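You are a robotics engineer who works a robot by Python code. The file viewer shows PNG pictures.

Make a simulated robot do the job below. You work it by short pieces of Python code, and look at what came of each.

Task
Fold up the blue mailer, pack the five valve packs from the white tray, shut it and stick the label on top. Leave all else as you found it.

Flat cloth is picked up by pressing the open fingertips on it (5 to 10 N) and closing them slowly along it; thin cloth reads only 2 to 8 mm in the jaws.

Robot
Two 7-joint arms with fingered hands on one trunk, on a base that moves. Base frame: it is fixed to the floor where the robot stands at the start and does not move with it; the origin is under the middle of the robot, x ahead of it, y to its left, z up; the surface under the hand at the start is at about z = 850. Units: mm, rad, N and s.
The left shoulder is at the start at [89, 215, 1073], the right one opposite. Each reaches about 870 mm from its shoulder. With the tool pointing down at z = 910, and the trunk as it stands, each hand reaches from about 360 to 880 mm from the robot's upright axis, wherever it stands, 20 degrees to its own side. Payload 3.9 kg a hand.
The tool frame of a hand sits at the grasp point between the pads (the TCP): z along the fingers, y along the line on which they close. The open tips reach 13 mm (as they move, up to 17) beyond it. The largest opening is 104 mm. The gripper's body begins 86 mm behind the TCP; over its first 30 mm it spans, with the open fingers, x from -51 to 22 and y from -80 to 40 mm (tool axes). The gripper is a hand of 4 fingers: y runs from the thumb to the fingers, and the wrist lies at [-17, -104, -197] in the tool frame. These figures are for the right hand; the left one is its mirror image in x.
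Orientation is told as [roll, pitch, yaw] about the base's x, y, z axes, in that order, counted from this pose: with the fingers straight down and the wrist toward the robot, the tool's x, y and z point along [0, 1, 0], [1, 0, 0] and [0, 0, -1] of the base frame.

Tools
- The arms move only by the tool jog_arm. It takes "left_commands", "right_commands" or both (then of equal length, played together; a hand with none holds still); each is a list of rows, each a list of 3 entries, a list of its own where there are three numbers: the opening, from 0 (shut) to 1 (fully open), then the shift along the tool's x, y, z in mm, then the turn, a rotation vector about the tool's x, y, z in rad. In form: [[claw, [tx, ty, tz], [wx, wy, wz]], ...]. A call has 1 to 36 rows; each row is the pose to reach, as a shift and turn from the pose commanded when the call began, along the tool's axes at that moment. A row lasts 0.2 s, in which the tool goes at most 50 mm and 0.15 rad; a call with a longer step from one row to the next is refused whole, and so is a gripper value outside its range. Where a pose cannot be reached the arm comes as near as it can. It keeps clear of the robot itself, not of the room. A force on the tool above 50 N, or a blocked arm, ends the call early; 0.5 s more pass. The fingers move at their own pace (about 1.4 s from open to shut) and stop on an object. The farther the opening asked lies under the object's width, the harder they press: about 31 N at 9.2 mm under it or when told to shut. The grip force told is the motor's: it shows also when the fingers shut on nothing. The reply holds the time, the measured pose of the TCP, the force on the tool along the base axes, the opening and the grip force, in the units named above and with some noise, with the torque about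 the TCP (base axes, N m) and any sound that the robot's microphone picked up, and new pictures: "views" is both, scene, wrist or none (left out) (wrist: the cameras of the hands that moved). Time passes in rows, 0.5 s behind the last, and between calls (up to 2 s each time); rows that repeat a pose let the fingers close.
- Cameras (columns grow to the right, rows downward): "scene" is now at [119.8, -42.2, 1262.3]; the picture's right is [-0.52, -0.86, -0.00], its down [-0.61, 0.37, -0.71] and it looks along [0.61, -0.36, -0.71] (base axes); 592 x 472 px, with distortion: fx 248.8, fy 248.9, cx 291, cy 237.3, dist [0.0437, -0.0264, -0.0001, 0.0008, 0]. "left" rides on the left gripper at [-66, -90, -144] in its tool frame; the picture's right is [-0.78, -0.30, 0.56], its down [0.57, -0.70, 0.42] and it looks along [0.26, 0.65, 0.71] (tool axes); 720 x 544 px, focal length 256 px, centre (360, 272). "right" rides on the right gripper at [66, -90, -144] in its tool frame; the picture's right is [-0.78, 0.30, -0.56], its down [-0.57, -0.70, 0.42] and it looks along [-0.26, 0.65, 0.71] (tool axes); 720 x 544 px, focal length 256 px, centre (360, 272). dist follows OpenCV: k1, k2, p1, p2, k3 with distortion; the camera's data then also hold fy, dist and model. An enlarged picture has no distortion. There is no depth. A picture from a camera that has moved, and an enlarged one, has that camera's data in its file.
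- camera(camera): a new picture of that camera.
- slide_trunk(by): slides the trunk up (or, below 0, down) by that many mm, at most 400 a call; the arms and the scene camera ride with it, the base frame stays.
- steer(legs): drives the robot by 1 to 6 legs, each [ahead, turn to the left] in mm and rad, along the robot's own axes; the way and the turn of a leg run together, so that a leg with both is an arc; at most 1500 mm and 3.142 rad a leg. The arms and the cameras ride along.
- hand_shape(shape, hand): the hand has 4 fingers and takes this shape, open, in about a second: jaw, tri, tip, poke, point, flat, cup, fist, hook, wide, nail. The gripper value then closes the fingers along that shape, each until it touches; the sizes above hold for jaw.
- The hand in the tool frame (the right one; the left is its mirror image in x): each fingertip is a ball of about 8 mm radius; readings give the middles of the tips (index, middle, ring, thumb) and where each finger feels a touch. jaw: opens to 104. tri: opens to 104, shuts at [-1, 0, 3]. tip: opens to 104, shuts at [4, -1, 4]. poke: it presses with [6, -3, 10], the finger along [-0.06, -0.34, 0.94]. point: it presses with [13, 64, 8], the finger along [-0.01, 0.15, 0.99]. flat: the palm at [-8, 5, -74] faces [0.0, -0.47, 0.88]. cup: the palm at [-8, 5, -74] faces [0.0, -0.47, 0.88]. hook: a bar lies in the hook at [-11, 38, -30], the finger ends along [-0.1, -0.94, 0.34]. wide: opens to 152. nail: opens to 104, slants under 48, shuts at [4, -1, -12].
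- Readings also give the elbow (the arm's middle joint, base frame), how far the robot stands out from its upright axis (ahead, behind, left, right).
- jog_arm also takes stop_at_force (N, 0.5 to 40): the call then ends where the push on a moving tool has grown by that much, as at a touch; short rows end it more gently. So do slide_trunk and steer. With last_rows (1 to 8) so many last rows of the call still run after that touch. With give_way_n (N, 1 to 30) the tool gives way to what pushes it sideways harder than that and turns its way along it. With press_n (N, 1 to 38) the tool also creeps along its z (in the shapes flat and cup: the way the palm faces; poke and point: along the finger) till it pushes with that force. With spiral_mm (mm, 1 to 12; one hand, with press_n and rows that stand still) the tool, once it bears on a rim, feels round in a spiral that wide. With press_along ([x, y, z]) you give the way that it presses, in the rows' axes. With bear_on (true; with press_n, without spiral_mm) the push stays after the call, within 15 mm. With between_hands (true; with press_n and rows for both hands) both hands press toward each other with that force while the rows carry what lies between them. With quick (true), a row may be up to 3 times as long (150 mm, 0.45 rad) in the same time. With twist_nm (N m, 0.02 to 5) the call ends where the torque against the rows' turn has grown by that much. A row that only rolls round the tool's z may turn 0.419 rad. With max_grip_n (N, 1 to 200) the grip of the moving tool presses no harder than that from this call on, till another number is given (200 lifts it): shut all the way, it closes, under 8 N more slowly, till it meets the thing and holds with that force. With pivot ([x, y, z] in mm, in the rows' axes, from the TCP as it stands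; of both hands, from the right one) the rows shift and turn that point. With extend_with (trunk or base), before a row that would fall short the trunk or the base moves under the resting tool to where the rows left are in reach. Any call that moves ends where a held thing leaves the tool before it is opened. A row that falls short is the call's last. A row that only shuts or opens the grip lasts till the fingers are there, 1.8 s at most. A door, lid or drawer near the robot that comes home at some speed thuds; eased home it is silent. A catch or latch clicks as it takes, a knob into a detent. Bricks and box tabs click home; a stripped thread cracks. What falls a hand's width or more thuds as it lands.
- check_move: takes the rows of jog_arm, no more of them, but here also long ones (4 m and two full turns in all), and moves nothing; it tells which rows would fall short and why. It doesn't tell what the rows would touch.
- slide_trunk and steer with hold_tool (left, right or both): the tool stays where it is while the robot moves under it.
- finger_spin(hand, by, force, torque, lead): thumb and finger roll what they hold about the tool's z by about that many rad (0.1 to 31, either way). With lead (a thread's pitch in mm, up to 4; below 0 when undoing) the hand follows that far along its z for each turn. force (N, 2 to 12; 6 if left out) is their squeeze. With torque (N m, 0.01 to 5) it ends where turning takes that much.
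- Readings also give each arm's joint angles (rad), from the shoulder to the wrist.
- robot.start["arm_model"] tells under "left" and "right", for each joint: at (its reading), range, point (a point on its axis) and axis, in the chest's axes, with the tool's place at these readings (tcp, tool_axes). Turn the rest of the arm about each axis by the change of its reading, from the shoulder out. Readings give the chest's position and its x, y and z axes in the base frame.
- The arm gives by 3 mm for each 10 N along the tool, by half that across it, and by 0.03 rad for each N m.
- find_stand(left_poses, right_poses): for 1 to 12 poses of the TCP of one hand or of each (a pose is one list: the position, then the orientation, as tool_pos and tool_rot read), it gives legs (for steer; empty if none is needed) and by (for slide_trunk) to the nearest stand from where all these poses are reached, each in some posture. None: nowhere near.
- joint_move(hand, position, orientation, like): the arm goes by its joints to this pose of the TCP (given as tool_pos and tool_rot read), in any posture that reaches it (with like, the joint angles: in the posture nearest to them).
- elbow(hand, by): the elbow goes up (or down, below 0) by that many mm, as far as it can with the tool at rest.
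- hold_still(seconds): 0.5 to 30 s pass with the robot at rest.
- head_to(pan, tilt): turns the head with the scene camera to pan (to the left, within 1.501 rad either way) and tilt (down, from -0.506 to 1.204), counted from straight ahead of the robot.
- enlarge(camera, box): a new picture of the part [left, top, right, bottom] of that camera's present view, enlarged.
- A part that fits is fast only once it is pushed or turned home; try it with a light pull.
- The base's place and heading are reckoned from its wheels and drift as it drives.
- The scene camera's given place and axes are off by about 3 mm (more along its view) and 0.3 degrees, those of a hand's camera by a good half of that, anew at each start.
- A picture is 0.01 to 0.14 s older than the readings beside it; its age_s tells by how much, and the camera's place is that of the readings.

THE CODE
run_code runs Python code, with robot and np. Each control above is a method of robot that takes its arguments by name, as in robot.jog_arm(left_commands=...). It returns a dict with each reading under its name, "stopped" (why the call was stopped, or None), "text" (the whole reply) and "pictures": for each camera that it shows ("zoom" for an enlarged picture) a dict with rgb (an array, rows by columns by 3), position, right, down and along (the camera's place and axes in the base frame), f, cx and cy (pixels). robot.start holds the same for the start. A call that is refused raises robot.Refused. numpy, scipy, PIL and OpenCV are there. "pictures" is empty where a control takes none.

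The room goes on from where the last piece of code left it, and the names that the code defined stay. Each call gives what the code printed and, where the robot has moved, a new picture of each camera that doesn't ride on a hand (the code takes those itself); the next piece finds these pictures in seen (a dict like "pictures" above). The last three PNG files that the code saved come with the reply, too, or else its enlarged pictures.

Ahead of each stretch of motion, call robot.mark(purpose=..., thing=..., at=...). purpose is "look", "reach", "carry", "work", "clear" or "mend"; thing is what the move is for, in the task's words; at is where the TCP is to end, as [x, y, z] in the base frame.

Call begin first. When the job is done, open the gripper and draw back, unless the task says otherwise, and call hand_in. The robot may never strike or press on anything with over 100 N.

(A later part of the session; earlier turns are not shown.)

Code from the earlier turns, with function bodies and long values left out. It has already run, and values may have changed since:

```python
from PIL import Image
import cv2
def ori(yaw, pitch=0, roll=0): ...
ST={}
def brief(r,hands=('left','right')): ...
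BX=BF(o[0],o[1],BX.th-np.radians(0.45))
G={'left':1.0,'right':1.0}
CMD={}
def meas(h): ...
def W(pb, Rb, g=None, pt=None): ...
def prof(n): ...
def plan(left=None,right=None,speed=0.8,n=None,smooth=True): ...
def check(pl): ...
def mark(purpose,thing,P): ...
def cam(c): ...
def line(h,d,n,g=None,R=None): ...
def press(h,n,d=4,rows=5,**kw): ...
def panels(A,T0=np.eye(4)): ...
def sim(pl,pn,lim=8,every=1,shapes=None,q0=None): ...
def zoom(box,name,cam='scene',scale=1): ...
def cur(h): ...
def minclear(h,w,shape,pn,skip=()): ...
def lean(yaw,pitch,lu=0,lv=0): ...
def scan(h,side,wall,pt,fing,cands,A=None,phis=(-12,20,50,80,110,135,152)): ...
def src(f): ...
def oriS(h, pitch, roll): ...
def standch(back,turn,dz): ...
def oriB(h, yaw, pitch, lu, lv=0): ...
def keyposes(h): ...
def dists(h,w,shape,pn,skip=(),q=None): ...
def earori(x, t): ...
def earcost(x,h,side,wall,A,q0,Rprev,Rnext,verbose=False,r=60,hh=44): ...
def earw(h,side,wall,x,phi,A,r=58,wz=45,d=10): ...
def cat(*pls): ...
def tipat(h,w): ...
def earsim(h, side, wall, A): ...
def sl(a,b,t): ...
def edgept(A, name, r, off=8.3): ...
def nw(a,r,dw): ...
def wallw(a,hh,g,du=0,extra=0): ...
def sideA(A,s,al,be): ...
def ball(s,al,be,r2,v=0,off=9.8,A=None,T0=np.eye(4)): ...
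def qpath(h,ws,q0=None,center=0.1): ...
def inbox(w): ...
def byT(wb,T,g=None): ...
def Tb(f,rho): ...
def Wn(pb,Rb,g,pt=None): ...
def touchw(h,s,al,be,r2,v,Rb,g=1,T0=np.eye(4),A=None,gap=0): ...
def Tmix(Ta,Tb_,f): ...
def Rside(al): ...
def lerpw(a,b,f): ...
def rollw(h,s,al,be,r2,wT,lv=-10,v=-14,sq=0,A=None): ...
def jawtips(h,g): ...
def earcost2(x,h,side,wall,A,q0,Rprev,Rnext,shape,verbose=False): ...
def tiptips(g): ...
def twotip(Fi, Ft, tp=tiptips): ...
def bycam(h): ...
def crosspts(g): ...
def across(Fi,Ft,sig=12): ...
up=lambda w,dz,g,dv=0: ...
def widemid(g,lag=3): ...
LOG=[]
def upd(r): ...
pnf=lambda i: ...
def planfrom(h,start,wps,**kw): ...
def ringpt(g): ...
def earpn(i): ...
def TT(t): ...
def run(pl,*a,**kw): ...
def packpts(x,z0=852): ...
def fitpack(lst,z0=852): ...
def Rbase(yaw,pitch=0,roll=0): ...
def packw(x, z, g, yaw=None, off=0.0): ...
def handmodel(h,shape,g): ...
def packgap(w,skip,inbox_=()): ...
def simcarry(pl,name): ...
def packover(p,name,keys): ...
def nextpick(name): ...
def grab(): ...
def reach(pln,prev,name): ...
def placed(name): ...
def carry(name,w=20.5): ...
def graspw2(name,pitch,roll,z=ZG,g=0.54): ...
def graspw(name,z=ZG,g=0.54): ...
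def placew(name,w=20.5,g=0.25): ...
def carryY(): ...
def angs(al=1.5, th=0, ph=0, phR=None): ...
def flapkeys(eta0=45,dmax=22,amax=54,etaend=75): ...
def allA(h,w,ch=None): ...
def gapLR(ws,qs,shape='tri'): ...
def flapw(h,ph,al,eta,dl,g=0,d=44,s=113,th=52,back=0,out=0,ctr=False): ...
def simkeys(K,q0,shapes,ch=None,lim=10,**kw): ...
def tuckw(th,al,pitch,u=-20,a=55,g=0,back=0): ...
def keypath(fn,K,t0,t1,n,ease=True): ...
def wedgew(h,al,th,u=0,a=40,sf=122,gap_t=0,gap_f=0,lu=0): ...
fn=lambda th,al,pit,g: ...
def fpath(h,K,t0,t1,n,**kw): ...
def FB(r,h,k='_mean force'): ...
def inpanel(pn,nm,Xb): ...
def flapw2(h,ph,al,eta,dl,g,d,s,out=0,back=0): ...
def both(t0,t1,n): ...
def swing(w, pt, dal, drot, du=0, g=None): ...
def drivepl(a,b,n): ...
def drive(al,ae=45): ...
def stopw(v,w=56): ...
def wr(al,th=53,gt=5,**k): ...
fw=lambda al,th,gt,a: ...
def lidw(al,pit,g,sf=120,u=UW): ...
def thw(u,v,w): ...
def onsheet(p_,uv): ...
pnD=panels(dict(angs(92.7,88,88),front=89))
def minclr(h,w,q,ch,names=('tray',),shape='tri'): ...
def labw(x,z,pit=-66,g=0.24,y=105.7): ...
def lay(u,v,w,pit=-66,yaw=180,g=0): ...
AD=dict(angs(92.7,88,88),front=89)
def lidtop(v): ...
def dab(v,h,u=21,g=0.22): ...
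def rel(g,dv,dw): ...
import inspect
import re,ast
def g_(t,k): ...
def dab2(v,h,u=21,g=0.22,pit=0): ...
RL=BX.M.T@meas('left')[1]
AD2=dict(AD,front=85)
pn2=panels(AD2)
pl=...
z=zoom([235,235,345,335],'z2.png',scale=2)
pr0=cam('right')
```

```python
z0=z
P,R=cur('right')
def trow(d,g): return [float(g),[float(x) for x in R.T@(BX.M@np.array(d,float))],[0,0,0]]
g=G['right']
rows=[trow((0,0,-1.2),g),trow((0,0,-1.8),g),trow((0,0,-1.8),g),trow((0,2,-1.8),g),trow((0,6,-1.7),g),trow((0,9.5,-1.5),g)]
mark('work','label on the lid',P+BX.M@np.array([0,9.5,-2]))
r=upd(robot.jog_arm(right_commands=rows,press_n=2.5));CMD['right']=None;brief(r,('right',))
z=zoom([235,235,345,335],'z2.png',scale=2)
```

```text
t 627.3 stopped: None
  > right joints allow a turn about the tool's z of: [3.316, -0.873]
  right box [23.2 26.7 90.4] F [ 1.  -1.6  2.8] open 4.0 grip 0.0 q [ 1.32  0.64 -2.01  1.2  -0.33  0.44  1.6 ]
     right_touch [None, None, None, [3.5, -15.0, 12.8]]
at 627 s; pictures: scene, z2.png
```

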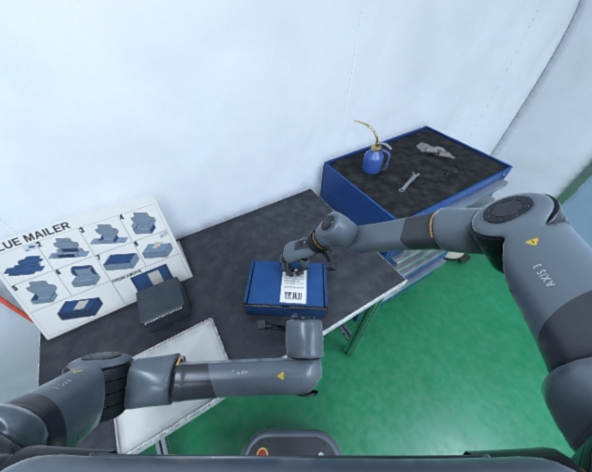

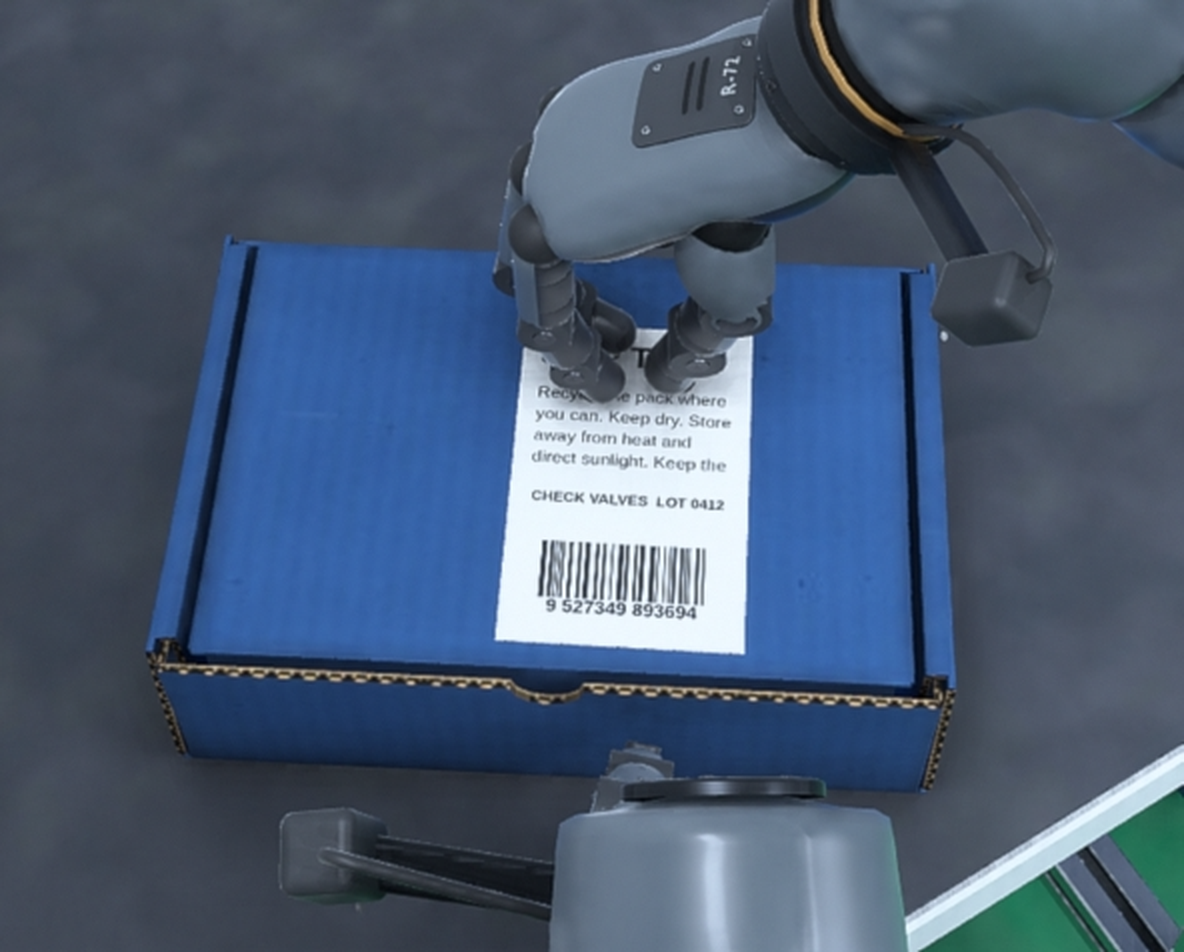

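```python
P,R=meas('right')
rows=[trow((0,0,-1.0),0.08),trow((-1,0,-2.3),0.17),trow((-2,0,-3.3),0.25),trow((-2,0,-3.5),0.28)]
mark('work','label on the lid',P+BX.M@np.array([-2,0,-1]))
r=upd(robot.jog_arm(right_commands=rows,stop_at_force=16));CMD['right']=None;G['right']=0.28;brief(r,('right',))
print(ST['right_fingertips'])
z=zoom([235,235,345,335],'z2.png',scale=2)
```

```text
t 628.8 stopped: None
  > right joints allow a turn about the tool's z of: [3.316, -0.873]
  right box [19.6 28.9 89.4] F [-3.8  0.4  7.8] open 31.6 grip 21.9 q [ 1.31  0.63 -2.    1.18 -0.32  0.44  1.59]
     right_touch [[9.5, 22.3, 12.2], None, None, None]
[[9.2, 22.3, 4.3], [-11.2, 21.7, 2.9], [-30.1, -7.8, -54.1], [0.1, -17.5, 1.7]]
at 629 s; pictures: scene, z2.png
```

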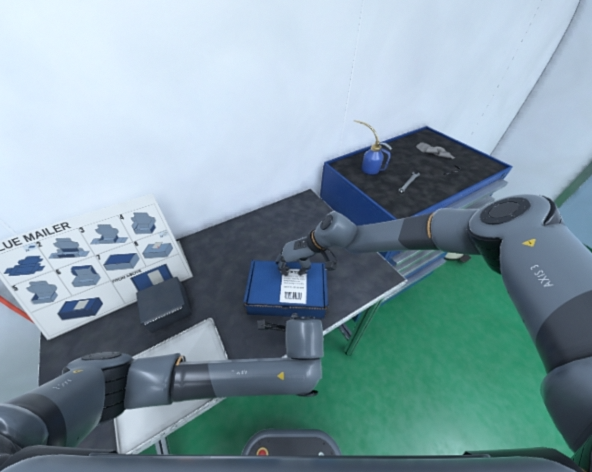

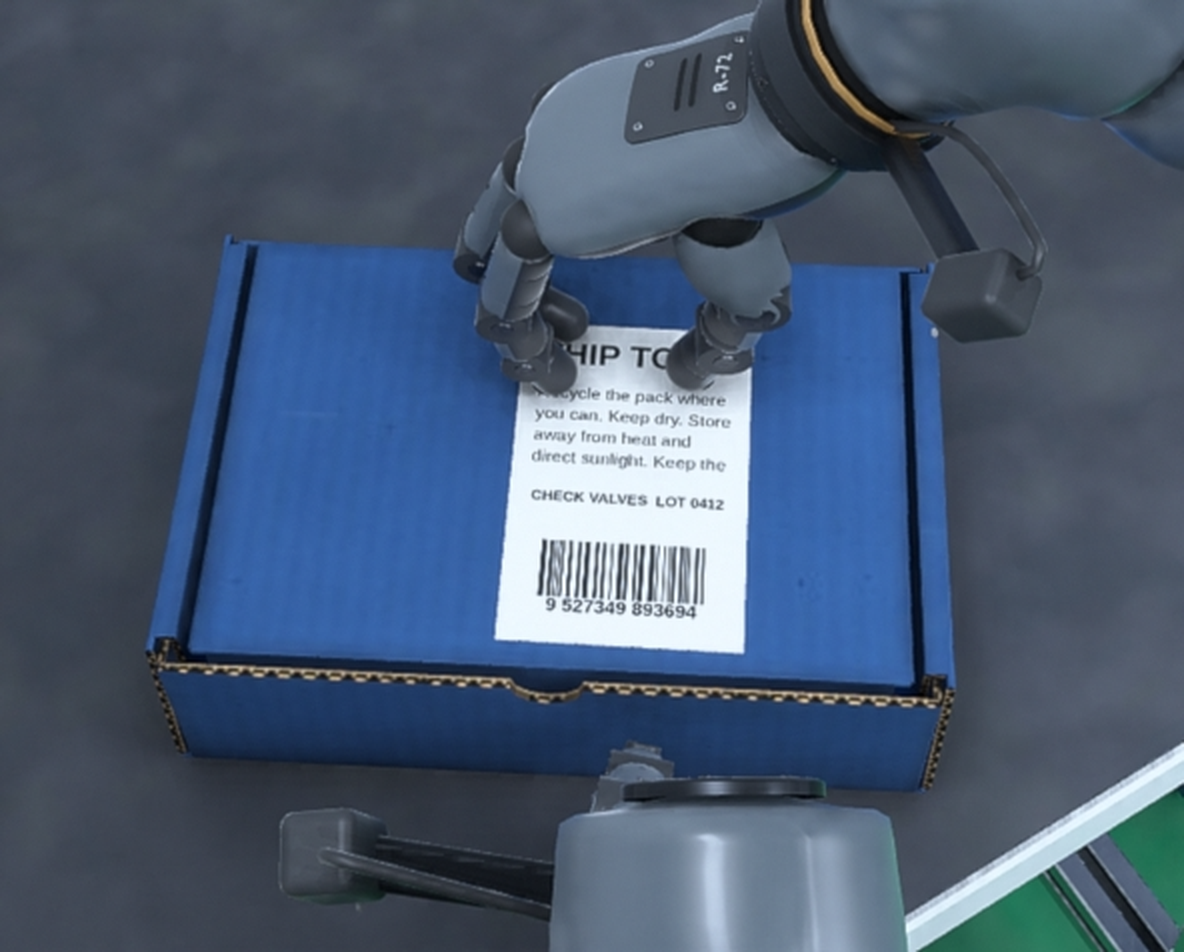

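```python
P,R=meas('right')
mark('work','label on the lid',P)
r=press('right',13,d=1.5,rows=3)
w=BX.inv(r['right_tool_pos'])[2]
if w>86.5 and not r['stopped']:
    pl=line('left',(0,15,0),5)
    mark('work','front wall of the mailer',pl['left'][-1][0])
    r=run(pl,stop_at_force=6.5)
z=zoom([235,235,345,335],'z2.png',scale=2)
```

```text
t 629.9 stopped: None
  > right joints allow a turn about the tool's z of: [3.316, -0.873]
  left box [  29.4 -113.    50.3] F [0.8 0.5 0. ] open 12.0 grip 0.1 q [ 0.47  0.43 -1.43  1.81  0.14 -1.42 -1.59]
  right box [20.4 28.6 89.9] F [ 0.9 -0.9 15.9] open 30.8 grip 0.0 q [ 1.31  0.63 -2.    1.18 -0.32  0.44  1.59]
     right_still pressing with 13
     right_touch [[9.2, 26.4, 13.1], [-16.5, 19.2, 12.2], None, [3.8, -27.5, 13.1]]
t 631.4 stopped: None
  > left joints allow a turn about the tool's z of: [2.269, -2.269]
  left box [  26.7 -100.8   51. ] F [ 1.2 -3.9  1.4] open 11.7 grip 0.1 q [ 0.49  0.42 -1.41  1.79  0.17 -1.41 -1.61]
     left_touch [None, None, None, [-3.5, -15.6, 13.4]]
  right box [19.6 28.7 89.2] F [-2.1 -0.8 12.1] open 30.8 grip 0.1 q [ 1.31  0.63 -2.    1.18 -0.32  0.44  1.6 ]
     right_still pressing with 13
     right_touch [None, [-16.1, 21.3, 12.8], None, [3.4, -30.3, 13.2]]
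at 631 s; pictures: scene, z2.png
```

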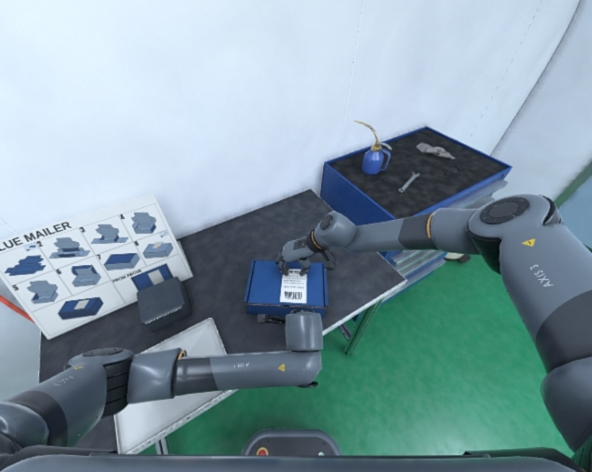

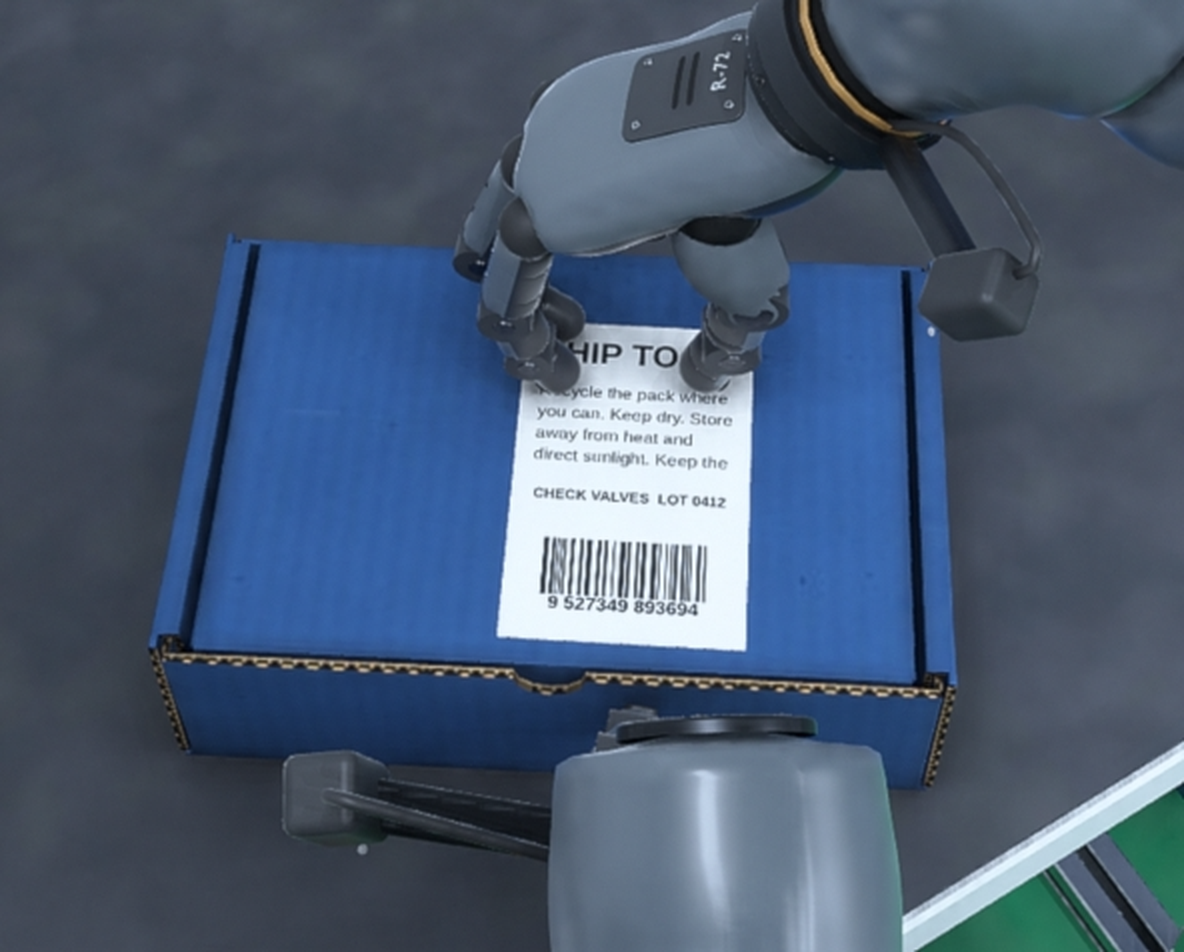

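```python
print(CMD['left'] is None,CMD['right'] is None)
n=12;fr=prof(n)[0]
PR,RR=cur('right');PL,RLc=cur('left');print(BX.inv(PR),BX.inv(PL))
pl={'right':[(PR+BX.M@np.array([1*x,-77*x,1.5*min(1,3*x)-2.5*x]),RR,G['right']) for x in fr],
    'left':[(PL+BX.M@np.array([0,3*min(1,(k+1)/4),0]),RLc,G['left']) for k in range(n)]}
for w in pl['right']: print(BX.inv(w[0]).round(1))
sim(pl,{},lim=30,every=3);check(pl)
pr0=cam('right');Image.fromarray(cv2.resize(pr0['rgb'],None,fx=2,fy=2,interpolation=cv2.INTER_CUBIC)).save('r.png')
```

```text
False True
[21.49221145 28.40317452 83.075     ] [ 28. -96.  49.]
[21.5 25.8 83.1]
[21.6 20.5 83.3]
[21.7 12.6 83.5]
[21.8  4.6 83.7]
[21.9 -3.3 83.5]
[ 22.  -11.2  83.3]
[ 22.1 -19.2  83. ]
[ 22.2 -27.1  82.8]
[ 22.3 -35.   82.5]
[ 22.4 -41.8  82.3]
[ 22.5 -46.3  82.1]
[ 22.5 -48.6  82.1]
0 l table/index0:27 table/middle0:27 table/index1:29 table/middle1:29  
3 l table/index0:27 table/middle0:27 table/index1:29 table/middle1:29  
6 l table/index0:27 table/middle0:27 table/index1:29 table/middle1:29  
9 r hand/thumb0:25 hand/index0:26  
9 l hand/thumb0:25 table/index0:27 table/middle0:27 table/index1:29 table/middle1:29  
11 r hand/thumb0:20 hand/index0:21 hand/cam:26 hand/index1:28 hand/thumb1:29  [ 1.08  0.78 -1.67  1.4  -1.07  0.45  2.08]
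11 l hand/thumb0:20 hand/thumb1:25 hand/fore:26 hand/wrist:26 table/index0:27 table/middle0:27 table/index1:29  [ 0.63  0.45 -1.52  1.78  0.26 -1.36 -1.5 ]
rows [12, 12]
every row is in reach
left fingertips at the last pose, as now bent (base frame): [[403.0, -213.0, 886.0], [394.0, -229.0, 886.0], [352.0, -228.0, 934.0], [411.0, -226.0, 909.0]]
right fingertips at the last pose, as now bent (base frame): [[451.0, -217.0, 928.0], [468.0, -228.0, 928.0], [464.0, -264.0, 986.0], [429.0, -261.0, 929.0]]
at 631 s; pictures: scene, r.png
```

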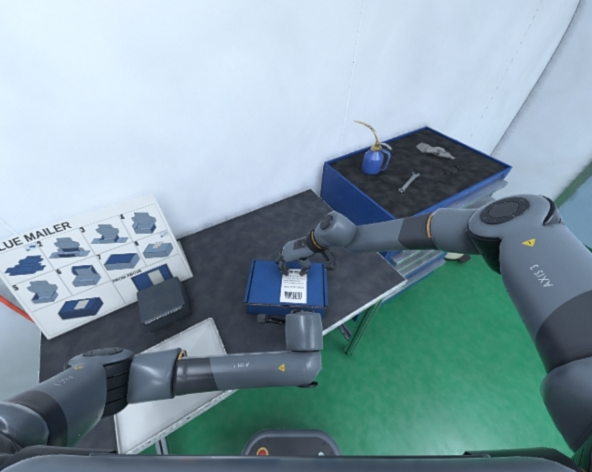

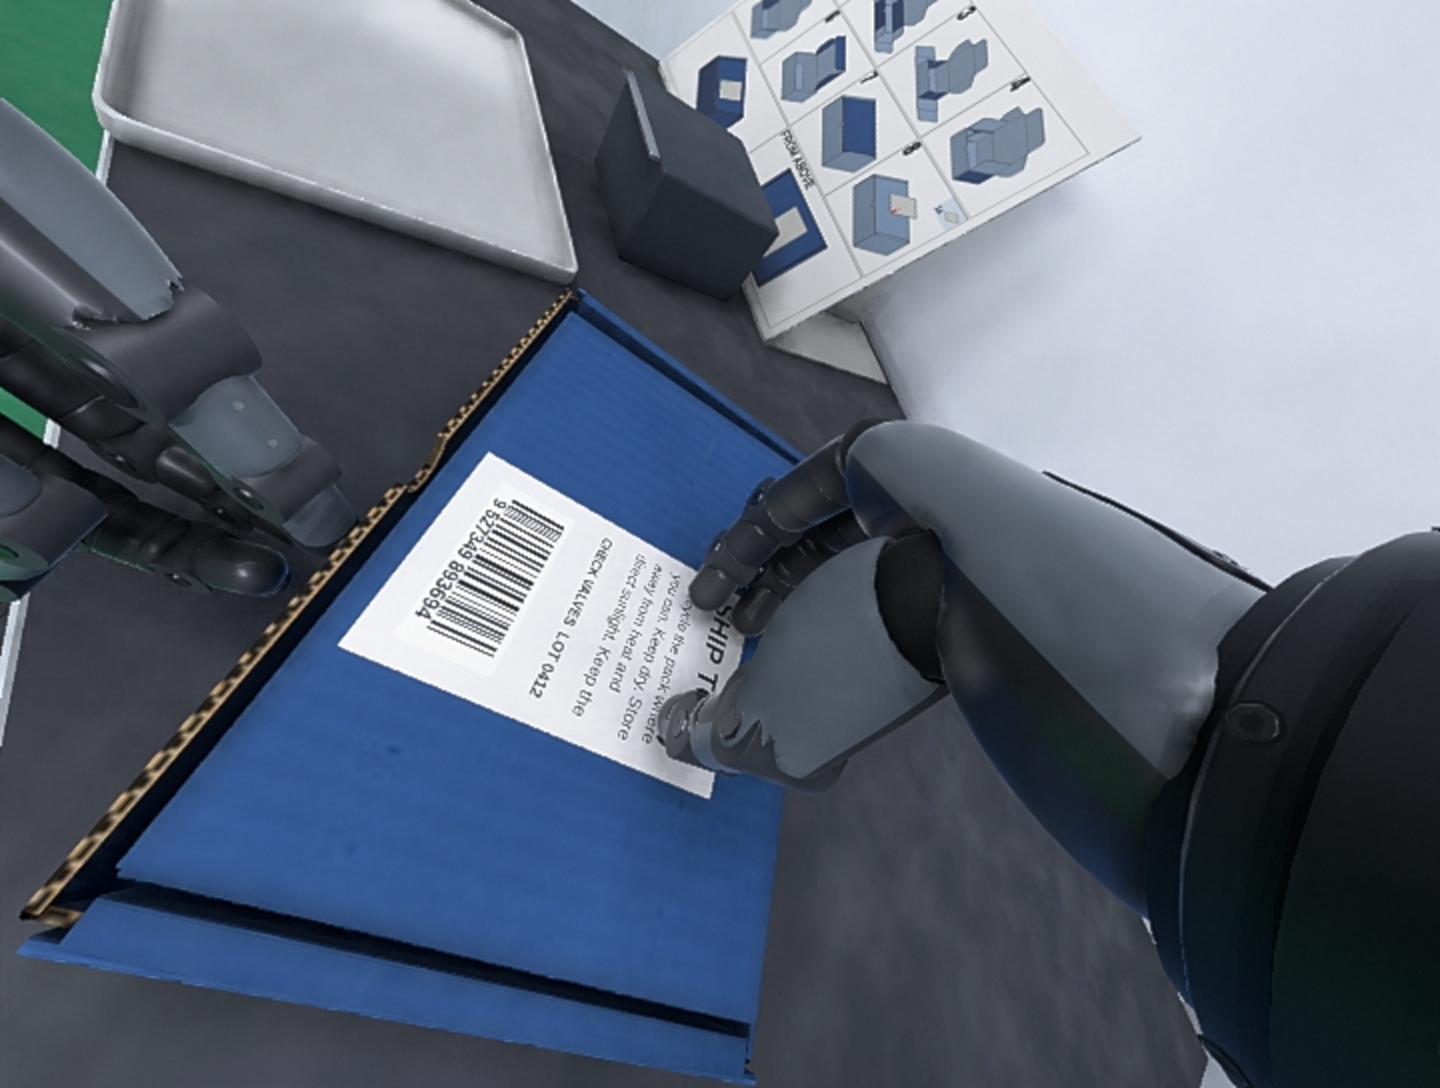

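```python
zA=zoom([235,235,345,335],'z1.png',scale=1)
def shift(a,b,box,m=25):
    x0,y0,x1,y1=box;A=cv2.cvtColor(a,cv2.COLOR_RGB2GRAY);B=cv2.cvtColor(b,cv2.COLOR_RGB2GRAY)
    res=cv2.matchTemplate(B[y0-m:y1+m,x0-m:x1+m],A[y0:y1,x0:x1],cv2.TM_CCOEFF_NORMED)
    _,mx,_,loc=cv2.minMaxLoc(res);return np.array(loc)-m,mx
mark('work','label on the lid',pl['right'][-1][0]+np.array([0,0,4.]))
p1={h:pl[h][:3] for h in pl};p2={h:pl[h][3:] for h in pl}
r=run(p1)
zB=zoom([235,235,345,335],'z1.png',scale=1)
sL,cL=shift(zA['rgb'],zB['rgb'],(245,275,380,328),15);sB,cB=shift(zA['rgb'],zB['rgb'],(70,305,110,350),15)
print(zA['rgb'].shape,'label',sL,cL,'box',sB,cB)
if not r['stopped'] and np.abs(sL-sB).max()<=2 and cL>0.8:
    r=run(p2)
z=zoom([235,235,345,335],'z2.png',scale=2)
```

```text
t 632.5 stopped: None
  > left joints allow a turn about the tool's z of: [2.269, -2.269]
  > right joints allow a turn about the tool's z of: [3.491, -1.047]
  right box [22.3 13.8 90. ] F [ 0.1  2.7 10.4] open 28.5 grip 0.1 q [ 1.32  0.66 -2.02  1.26 -0.34  0.39  1.61]
     right_touch [None, [-16.1, 18.2, 12.3], None, [1.8, -27.1, 13.0]]
  left box [ 28.1 -98.4  49.9] F [ 0.2 -5.7  1.7] open 12.0 grip 0.1 q [ 0.49  0.42 -1.41  1.78  0.17 -1.4  -1.61]
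     left_touch [None, None, None, [-4.6, -18.1, 13.3]]
(476, 592, 3) label [-1  0] 0.9799715876579285 box [ 0 -4] 0.690208911895752
at 633 s; pictures: scene, z1.png, z2.png
```

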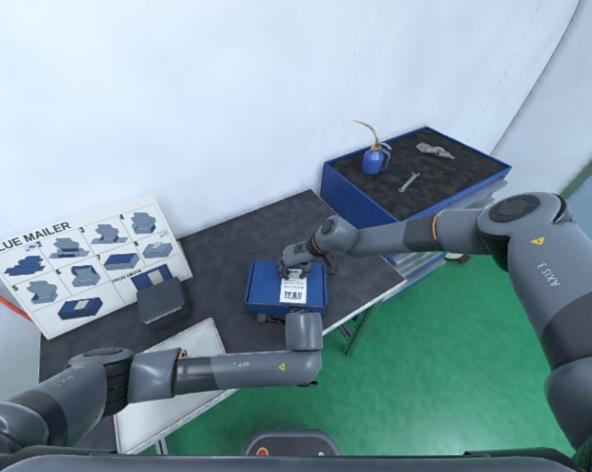

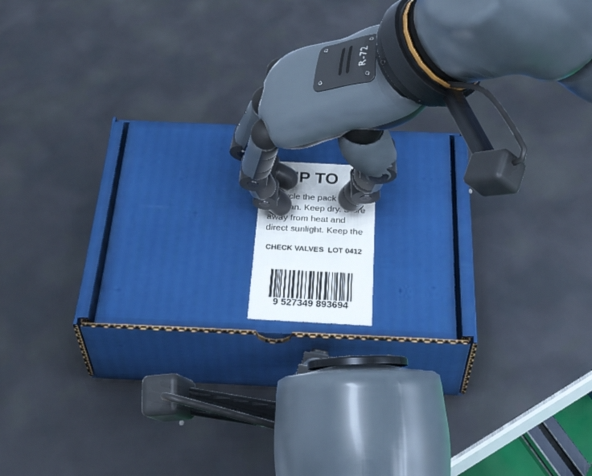

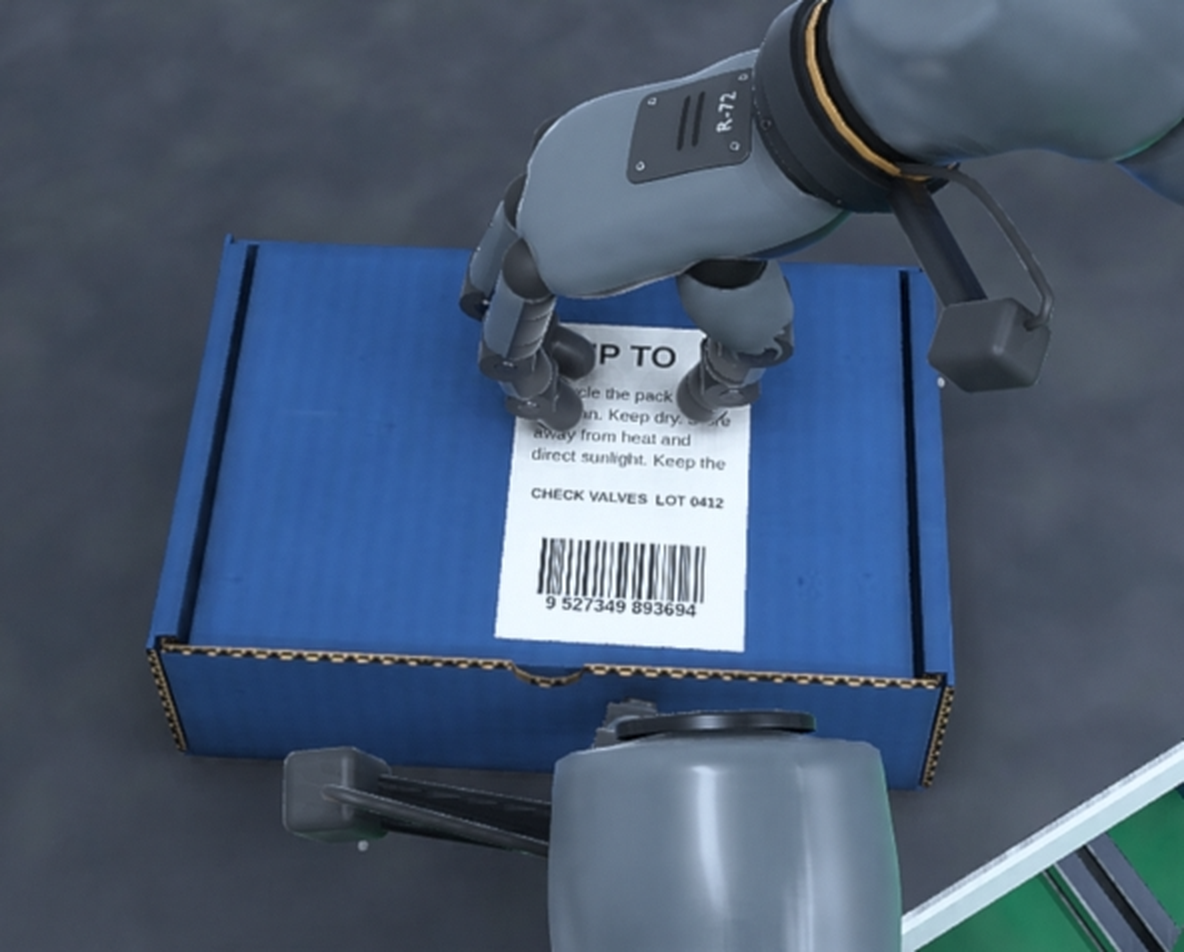

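```python
mark('work','label on the lid',pl['right'][-1][0]+np.array([0,0,4.]))
p2={'right':[(PR+BX.M@np.array([1*x,-77*x,1.5*min(1,3*x)-2.5*x]),RR,G['right']) for x in (0.205+0.795*np.array(prof(9)[0]))]}
r=run(p2)
z=zoom([235,235,345,335],'z2.png',scale=2)
pl_=cam('left');Image.fromarray(cv2.resize(pl_['rgb'],None,fx=2,fy=2,interpolation=cv2.INTER_CUBIC)).save('l.png')
```

```text
t 634.7 stopped: None
  > right joints allow a turn about the tool's z of: [0.175, -4.363]
  left box [ 27.4 -99.7  48.1] F [-1.1 -6.6  0.9] open 13.1 grip 0.1 q [ 0.49  0.42 -1.41  1.78  0.17 -1.4  -1.61]
     left_touch [None, None, None, [-4.0, -17.4, 12.8]]
  right box [ 22.2 -46.5  87.9] F [-0.9  4.  10.4] open 28.0 grip 0.1 q [ 1.35  0.75 -2.08  1.51 -0.41  0.22  1.67]
     right_touch [None, [-14.6, 20.7, 13.6], None, [2.8, -28.3, 12.8]]
at 635 s; pictures: scene, z2.png, l.png
```

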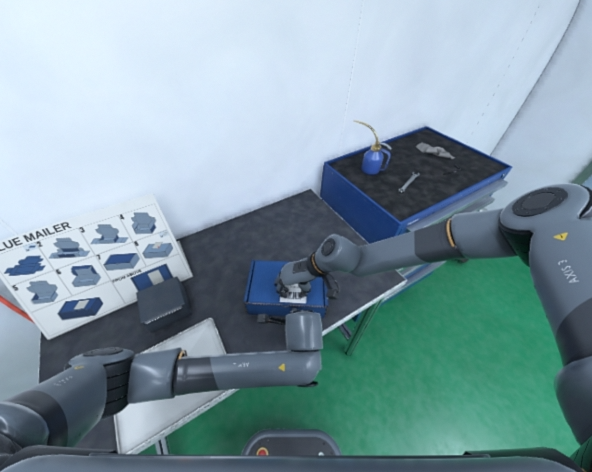

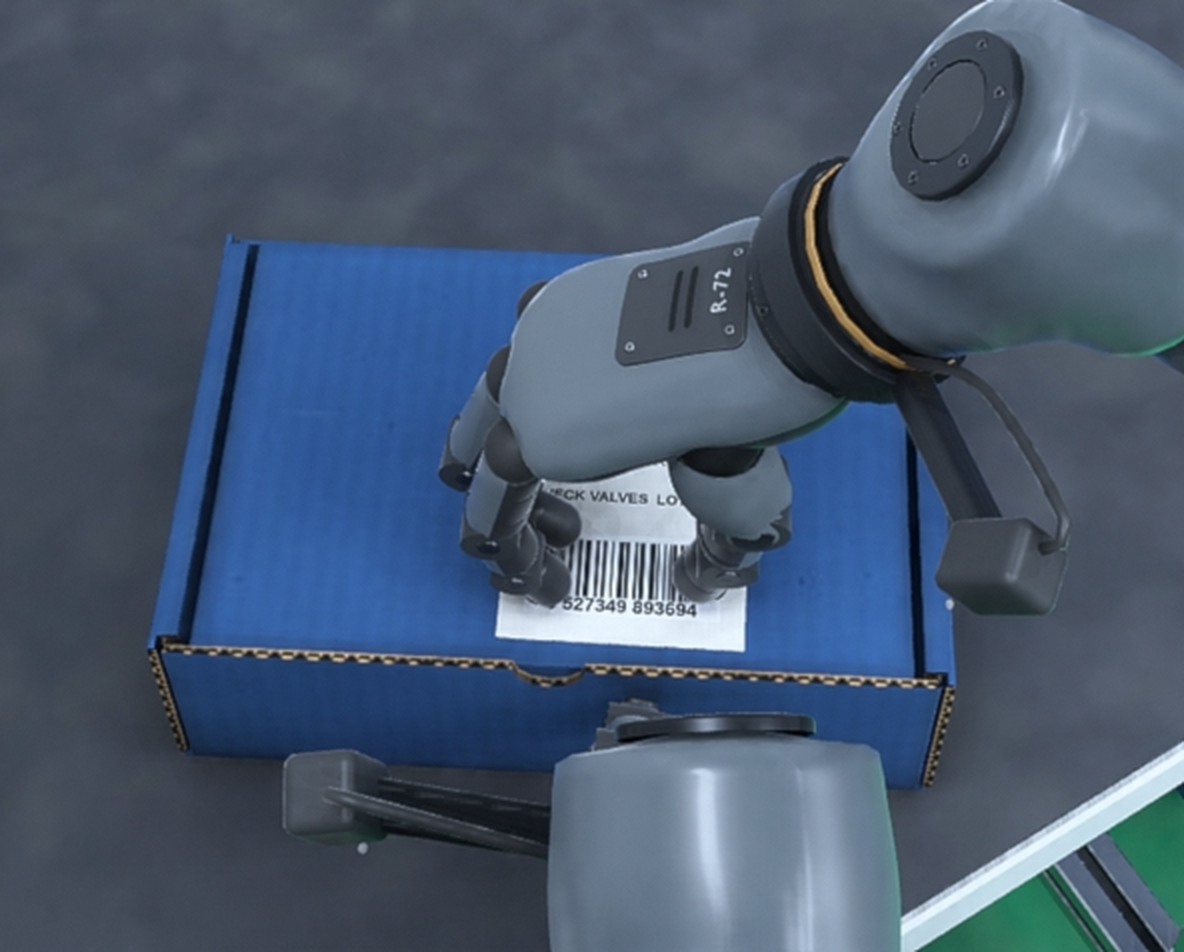

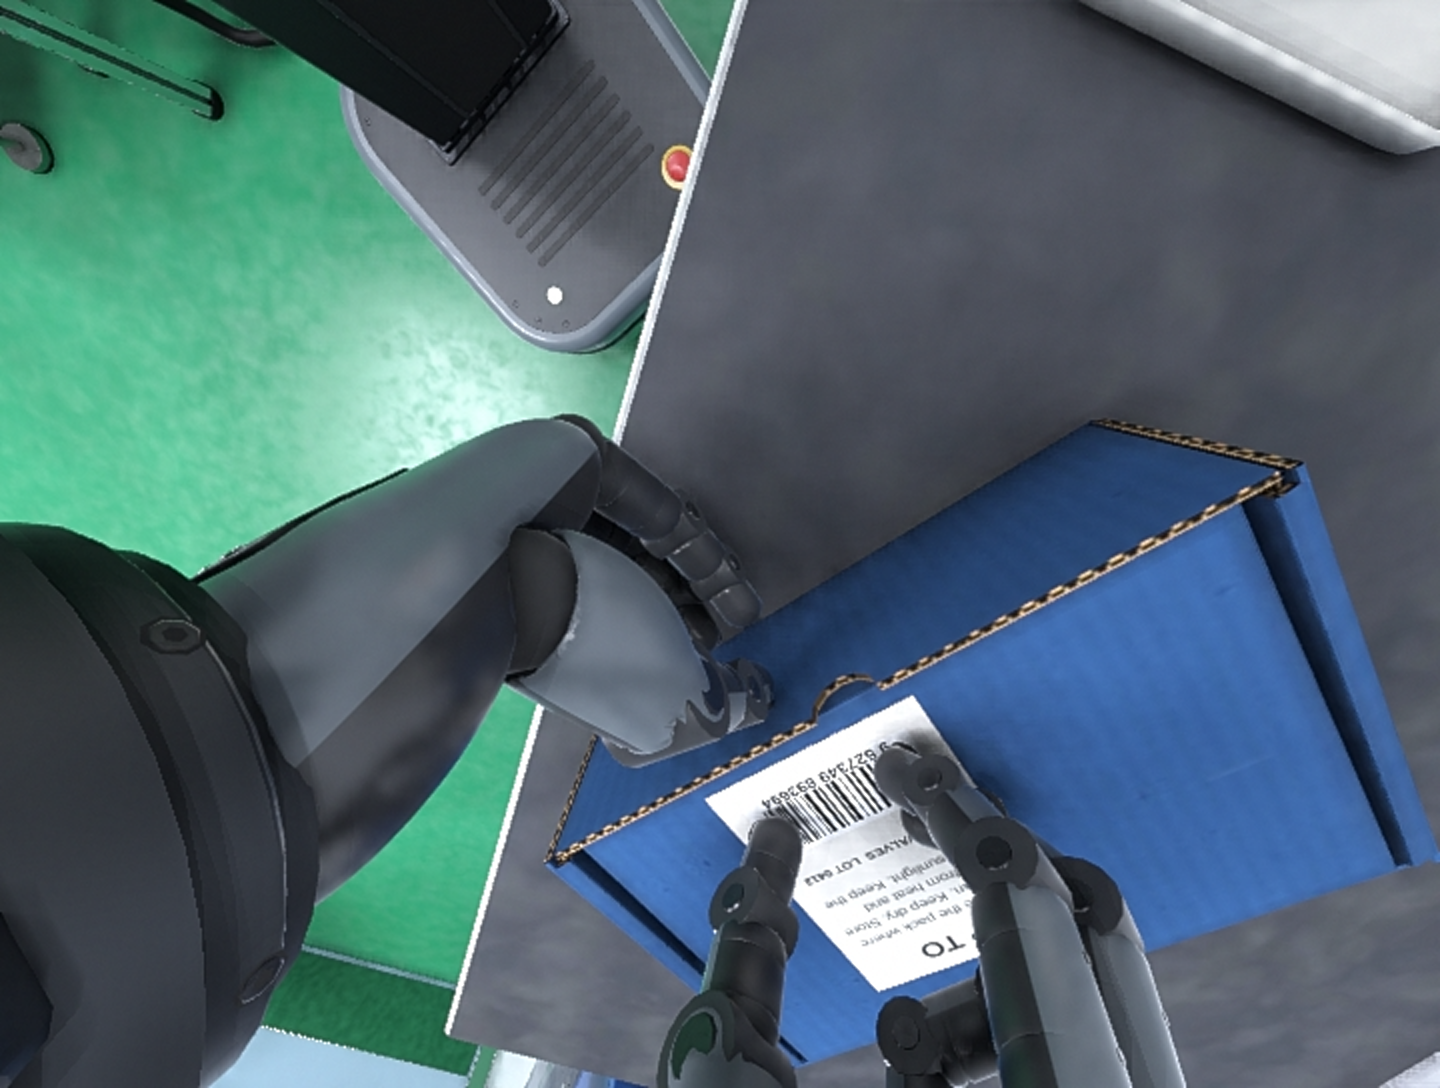

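```python
PR,RR=cur('right');PL,RLc=cur('left');print(BX.inv(PR),BX.inv(PL))
RRb=BX.M.T@RR;RLb=BX.M.T@RLc
gR,gL=G['right'],G['left']
pre={'right':[(PR+BX.M@np.array(d,float),RR,gR) for d in[(0,-4,-0.2),(0,-8,-0.3),(0,-8,5),(1,-7,15)]],
     'left':[(PL+BX.M@np.array(d,float),RLc,gL) for d in[(0,0,0),(0,-1,0),(0,-8,0),(-1,-17,3)]]}
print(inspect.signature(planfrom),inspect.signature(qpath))
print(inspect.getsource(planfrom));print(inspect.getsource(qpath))
```

```text
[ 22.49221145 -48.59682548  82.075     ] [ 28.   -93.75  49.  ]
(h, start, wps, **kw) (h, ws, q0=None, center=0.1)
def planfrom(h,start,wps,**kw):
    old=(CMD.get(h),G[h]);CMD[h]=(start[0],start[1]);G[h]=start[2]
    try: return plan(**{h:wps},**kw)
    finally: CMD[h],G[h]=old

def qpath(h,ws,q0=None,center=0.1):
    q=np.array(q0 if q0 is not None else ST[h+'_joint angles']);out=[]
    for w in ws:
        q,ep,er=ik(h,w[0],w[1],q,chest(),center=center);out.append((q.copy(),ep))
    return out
at 635 s; pictures: none, as the robot has not moved
```

```python
n=10
a=planfrom('right',pre['right'][-1],[W((35,-48,135),ori(82,-2),0.45),W((95,-30,195),ori(72,-6),0.8),W((165,-15,230),ori(62,-10),1.0)],n=n)
b=planfrom('left',pre['left'][-1],[W((10,-135,75),RLb,gL),W((-60,-160,135),ori(178,-58),0.5),W((-165,-160,190),ori(172,-58),1.0)],n=n)
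pl={'right':pre['right']+a['right'],'left':pre['left']+b['left']}
for h in pl:
    for w,(q,e) in zip(pl[h],qpath(h,pl[h])): print(h[0],BX.inv(w[0]).round(0),round(w[2],2),q.round(2),round(e,1))
sim(pl,pnD,lim=15);check(pl)
```

```text
r [ 22. -53.  82.] 0.28 [ 1.32  0.75 -2.04  1.5  -0.48  0.24  1.72] 0.0
r [ 22. -57.  82.] 0.28 [ 1.3   0.76 -2.02  1.5  -0.56  0.25  1.78] 0.0
r [ 22. -57.  87.] 0.28 [ 1.3   0.77 -1.99  1.51 -0.63  0.26  1.84] 0.0
r [ 23. -56.  97.] 0.28 [ 1.3   0.79 -1.97  1.52 -0.69  0.29  1.9 ] 0.0
r [ 25. -54. 106.] 0.32 [ 1.32  0.81 -1.96  1.53 -0.75  0.31  1.97] 0.0
r [ 30. -51. 123.] 0.39 [ 1.36  0.84 -1.96  1.56 -0.8   0.33  2.05] 0.0
r [ 41. -46. 145.] 0.5 [ 1.42  0.89 -1.97  1.6  -0.85  0.36  2.16] 0.0
r [ 57. -40. 164.] 0.61 [ 1.47  0.95 -1.98  1.64 -0.9   0.38  2.25] 0.0
r [ 77. -35. 182.] 0.72 [ 1.51  1.01 -1.98  1.68 -0.95  0.41  2.34] 0.0
r [ 99. -29. 198.] 0.82 [ 1.54  1.08 -1.98  1.71 -0.99  0.44  2.43] 0.0
r [122. -24. 212.] 0.9 [ 1.56  1.15 -1.97  1.73 -1.04  0.49  2.5 ] 0.0
r [143. -19. 222.] 0.95 [ 1.55  1.21 -1.94  1.73 -1.09  0.54  2.55] 0.0
r [158. -16. 227.] 0.99 [ 1.53  1.24 -1.9   1.74 -1.12  0.58  2.59] 0.0
r [165. -15. 230.] 1.0 [ 1.51  1.27 -1.86  1.74 -1.15  0.61  2.61] 0.0
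l [ 28. -94.  49.] 0.12 [ 0.52  0.42 -1.42  1.77  0.19 -1.39 -1.6 ] 0.0
l [ 28. -95.  49.] 0.12 [ 0.53  0.43 -1.44  1.78  0.2  -1.39 -1.58] 0.0
l [  28. -102.   49.] 0.12 [ 0.54  0.44 -1.46  1.8   0.2  -1.39 -1.56] 0.0
l [  27. -111.   52.] 0.12 [ 0.54  0.45 -1.48  1.83  0.19 -1.41 -1.54] 0.0
l [  23. -119.   59.] 0.12 [ 0.54  0.48 -1.49  1.88  0.19 -1.43 -1.52] 0.0
l [  11. -134.   73.] 0.12 [ 0.53  0.54 -1.5   1.98  0.18 -1.47 -1.5 ] 0.0
l [ -11. -148.   96.] 0.2 [ 0.52  0.64 -1.5   2.12  0.17 -1.5  -1.51] 0.0
l [ -33. -156.  115.] 0.34 [ 0.51  0.75 -1.49  2.24  0.18 -1.5  -1.54] 0.0
l [ -56. -160.  132.] 0.48 [ 0.5   0.86 -1.47  2.34  0.19 -1.48 -1.58] 0.0
l [ -83. -160.  150.] 0.62 [ 0.49  0.99 -1.43  2.44  0.22 -1.44 -1.63] 0.1
l [-113. -160.  166.] 0.76 [-0.08  0.78 -0.92  2.46  0.07 -1.54 -2.16] 0.1
l [-138. -160.  179.] 0.88 [-0.39  0.37 -0.65  2.46 -0.1  -1.61 -2.69] 0.3
l [-156. -160.  187.] 0.96 [-0.48  0.16 -0.55  2.46 -0.17 -1.62 -2.95] 2.5
l [-165. -160.  190.] 1.0 [-0.46  0.18 -0.52  2.46 -0.13 -1.63 -2.95] 7.4
0 r lid/middle0:-3 lid/index0:-2 lid/thumb0:-2 tuck/index0:6 front/index0:7 tuck/thumb0:12 lid/middle1:13  
0 l front/thumb0:-4 tuck/thumb0:-1 lid/thumb0:4 front/thumb1:8 front/middle0:10 front/index0:11 tuck/middle0:13  
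1 r lid/middle0:-3 lid/index0:-2 lid/thumb0:-2 front/index0:3 tuck/index0:3 tuck/thumb0:9 front/thumb0:9  
1 l front/thumb0:-3 tuck/thumb0:0 lid/thumb0:5 front/thumb1:9 front/middle0:11 front/index0:12 tuck/middle0:14  
2 r lid/middle0:2 lid/index0:3 lid/thumb0:4 front/index0:4 tuck/index0:7 front/thumb0:11 tuck/thumb0:12  
2 l front/thumb0:4 tuck/thumb0:7 lid/thumb0:11  
3 r lid/middle0:12 front/index0:12 lid/index0:13 lid/thumb0:14  
3 l front/thumb0:13  
12 l  SHORT 3 
13 r   [ 1.51  1.27 -1.86  1.74 -1.15  0.61  2.61]
13 l  SHORT 7 [-0.46  0.18 -0.52  2.46 -0.13 -1.63 -2.95]
rows [14, 14]
every row is in reach
left fingertips at the last pose, as now bent (base frame): [[447.0, -13.0, 1027.0], [435.0, -28.0, 1027.0], [394.0, -19.0, 1075.0], [453.0, -28.0, 1052.0]]
right fingertips at the last pose, as now bent (base frame): [[413.0, -361.0, 1072.0], [424.0, -378.0, 1072.0], [417.0, -404.0, 1135.0], [379.0, -392.0, 1081.0]]
at 635 s; pictures: scene
```

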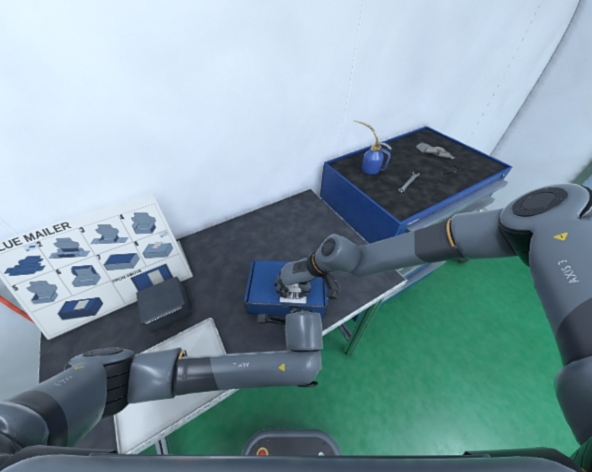

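```python
for name,wp in {
 'a':[W((12,-135,75),RLb,gL),W((-35,-165,140),ori(182,-46),0.45),W((-110,-185,200),ori(186,-28),1.0)],
 'b':[W((12,-135,75),RLb,gL),W((-35,-160,140),ori(190,-46),0.45),W((-120,-165,205),ori(205,-28),1.0)],
 'c':[W((12,-135,75),RLb,gL),W((-30,-160,140),ori(178,-50),0.45),W((-90,-175,205),ori(172,-38),1.0)]}.items():
    b=planfrom('left',pre['left'][-1],wp,n=n)
    ws=pre['left']+b['left'];print(name)
    for w,(q,e) in list(zip(ws,qpath('left',ws)))[5::2]: print(BX.inv(w[0]).round(0),round(w[2],2),q.round(2),round(e,1))
    globals()['b_'+name]=b
```

```text
a
[  13. -134.   74.] 0.12 [ 0.53  0.53 -1.5   1.98  0.18 -1.47 -1.5 ] 0.0
[ -21. -159.  124.] 0.34 [ 0.6   0.71 -1.44  2.25  0.43 -1.57 -1.51] 0.0
[ -58. -174.  163.] 0.62 [ 0.76  0.91 -1.38  2.42  0.82 -1.54 -1.49] 0.1
[ -94. -183.  191.] 0.88 [ 0.44  0.86 -0.95  2.46  0.97 -1.82 -1.69] 0.4
[-110. -185.  200.] 1.0 [ 0.44  0.9  -0.86  2.46  1.1  -1.83 -1.69] 0.5
b
[  13. -134.   74.] 0.12 [ 0.53  0.53 -1.5   1.97  0.18 -1.47 -1.5 ] 0.0
[ -21. -156.  124.] 0.34 [ 0.59  0.67 -1.42  2.22  0.44 -1.6  -1.43] 0.0
[ -61. -163.  165.] 0.62 [ 0.77  0.87 -1.35  2.37  0.85 -1.57 -1.32] 0.1
[-101. -165.  195.] 0.88 [ 0.9   1.08 -1.28  2.43  1.21 -1.45 -1.3 ] 0.1
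[-120. -165.  205.] 1.0 [ 0.97  1.18 -1.28  2.43  1.37 -1.38 -1.31] 0.1
c
[  13. -134.   74.] 0.12 [ 0.53  0.53 -1.5   1.97  0.18 -1.47 -1.5 ] 0.0
[ -19. -155.  124.] 0.34 [ 0.59  0.71 -1.46  2.25  0.37 -1.55 -1.54] 0.0
[ -50. -167.  165.] 0.62 [ 0.73  0.9  -1.42  2.44  0.65 -1.54 -1.58] 0.1
[ -78. -174.  195.] 0.88 [ 0.19  0.63 -0.89  2.46  0.54 -1.96 -2.07] 1.4
[ -90. -175.  205.] 1.0 [ 0.26  0.7  -0.85  2.46  0.7  -1.96 -2.05] 9.3
at 635 s; pictures: none, as the robot has not moved
```

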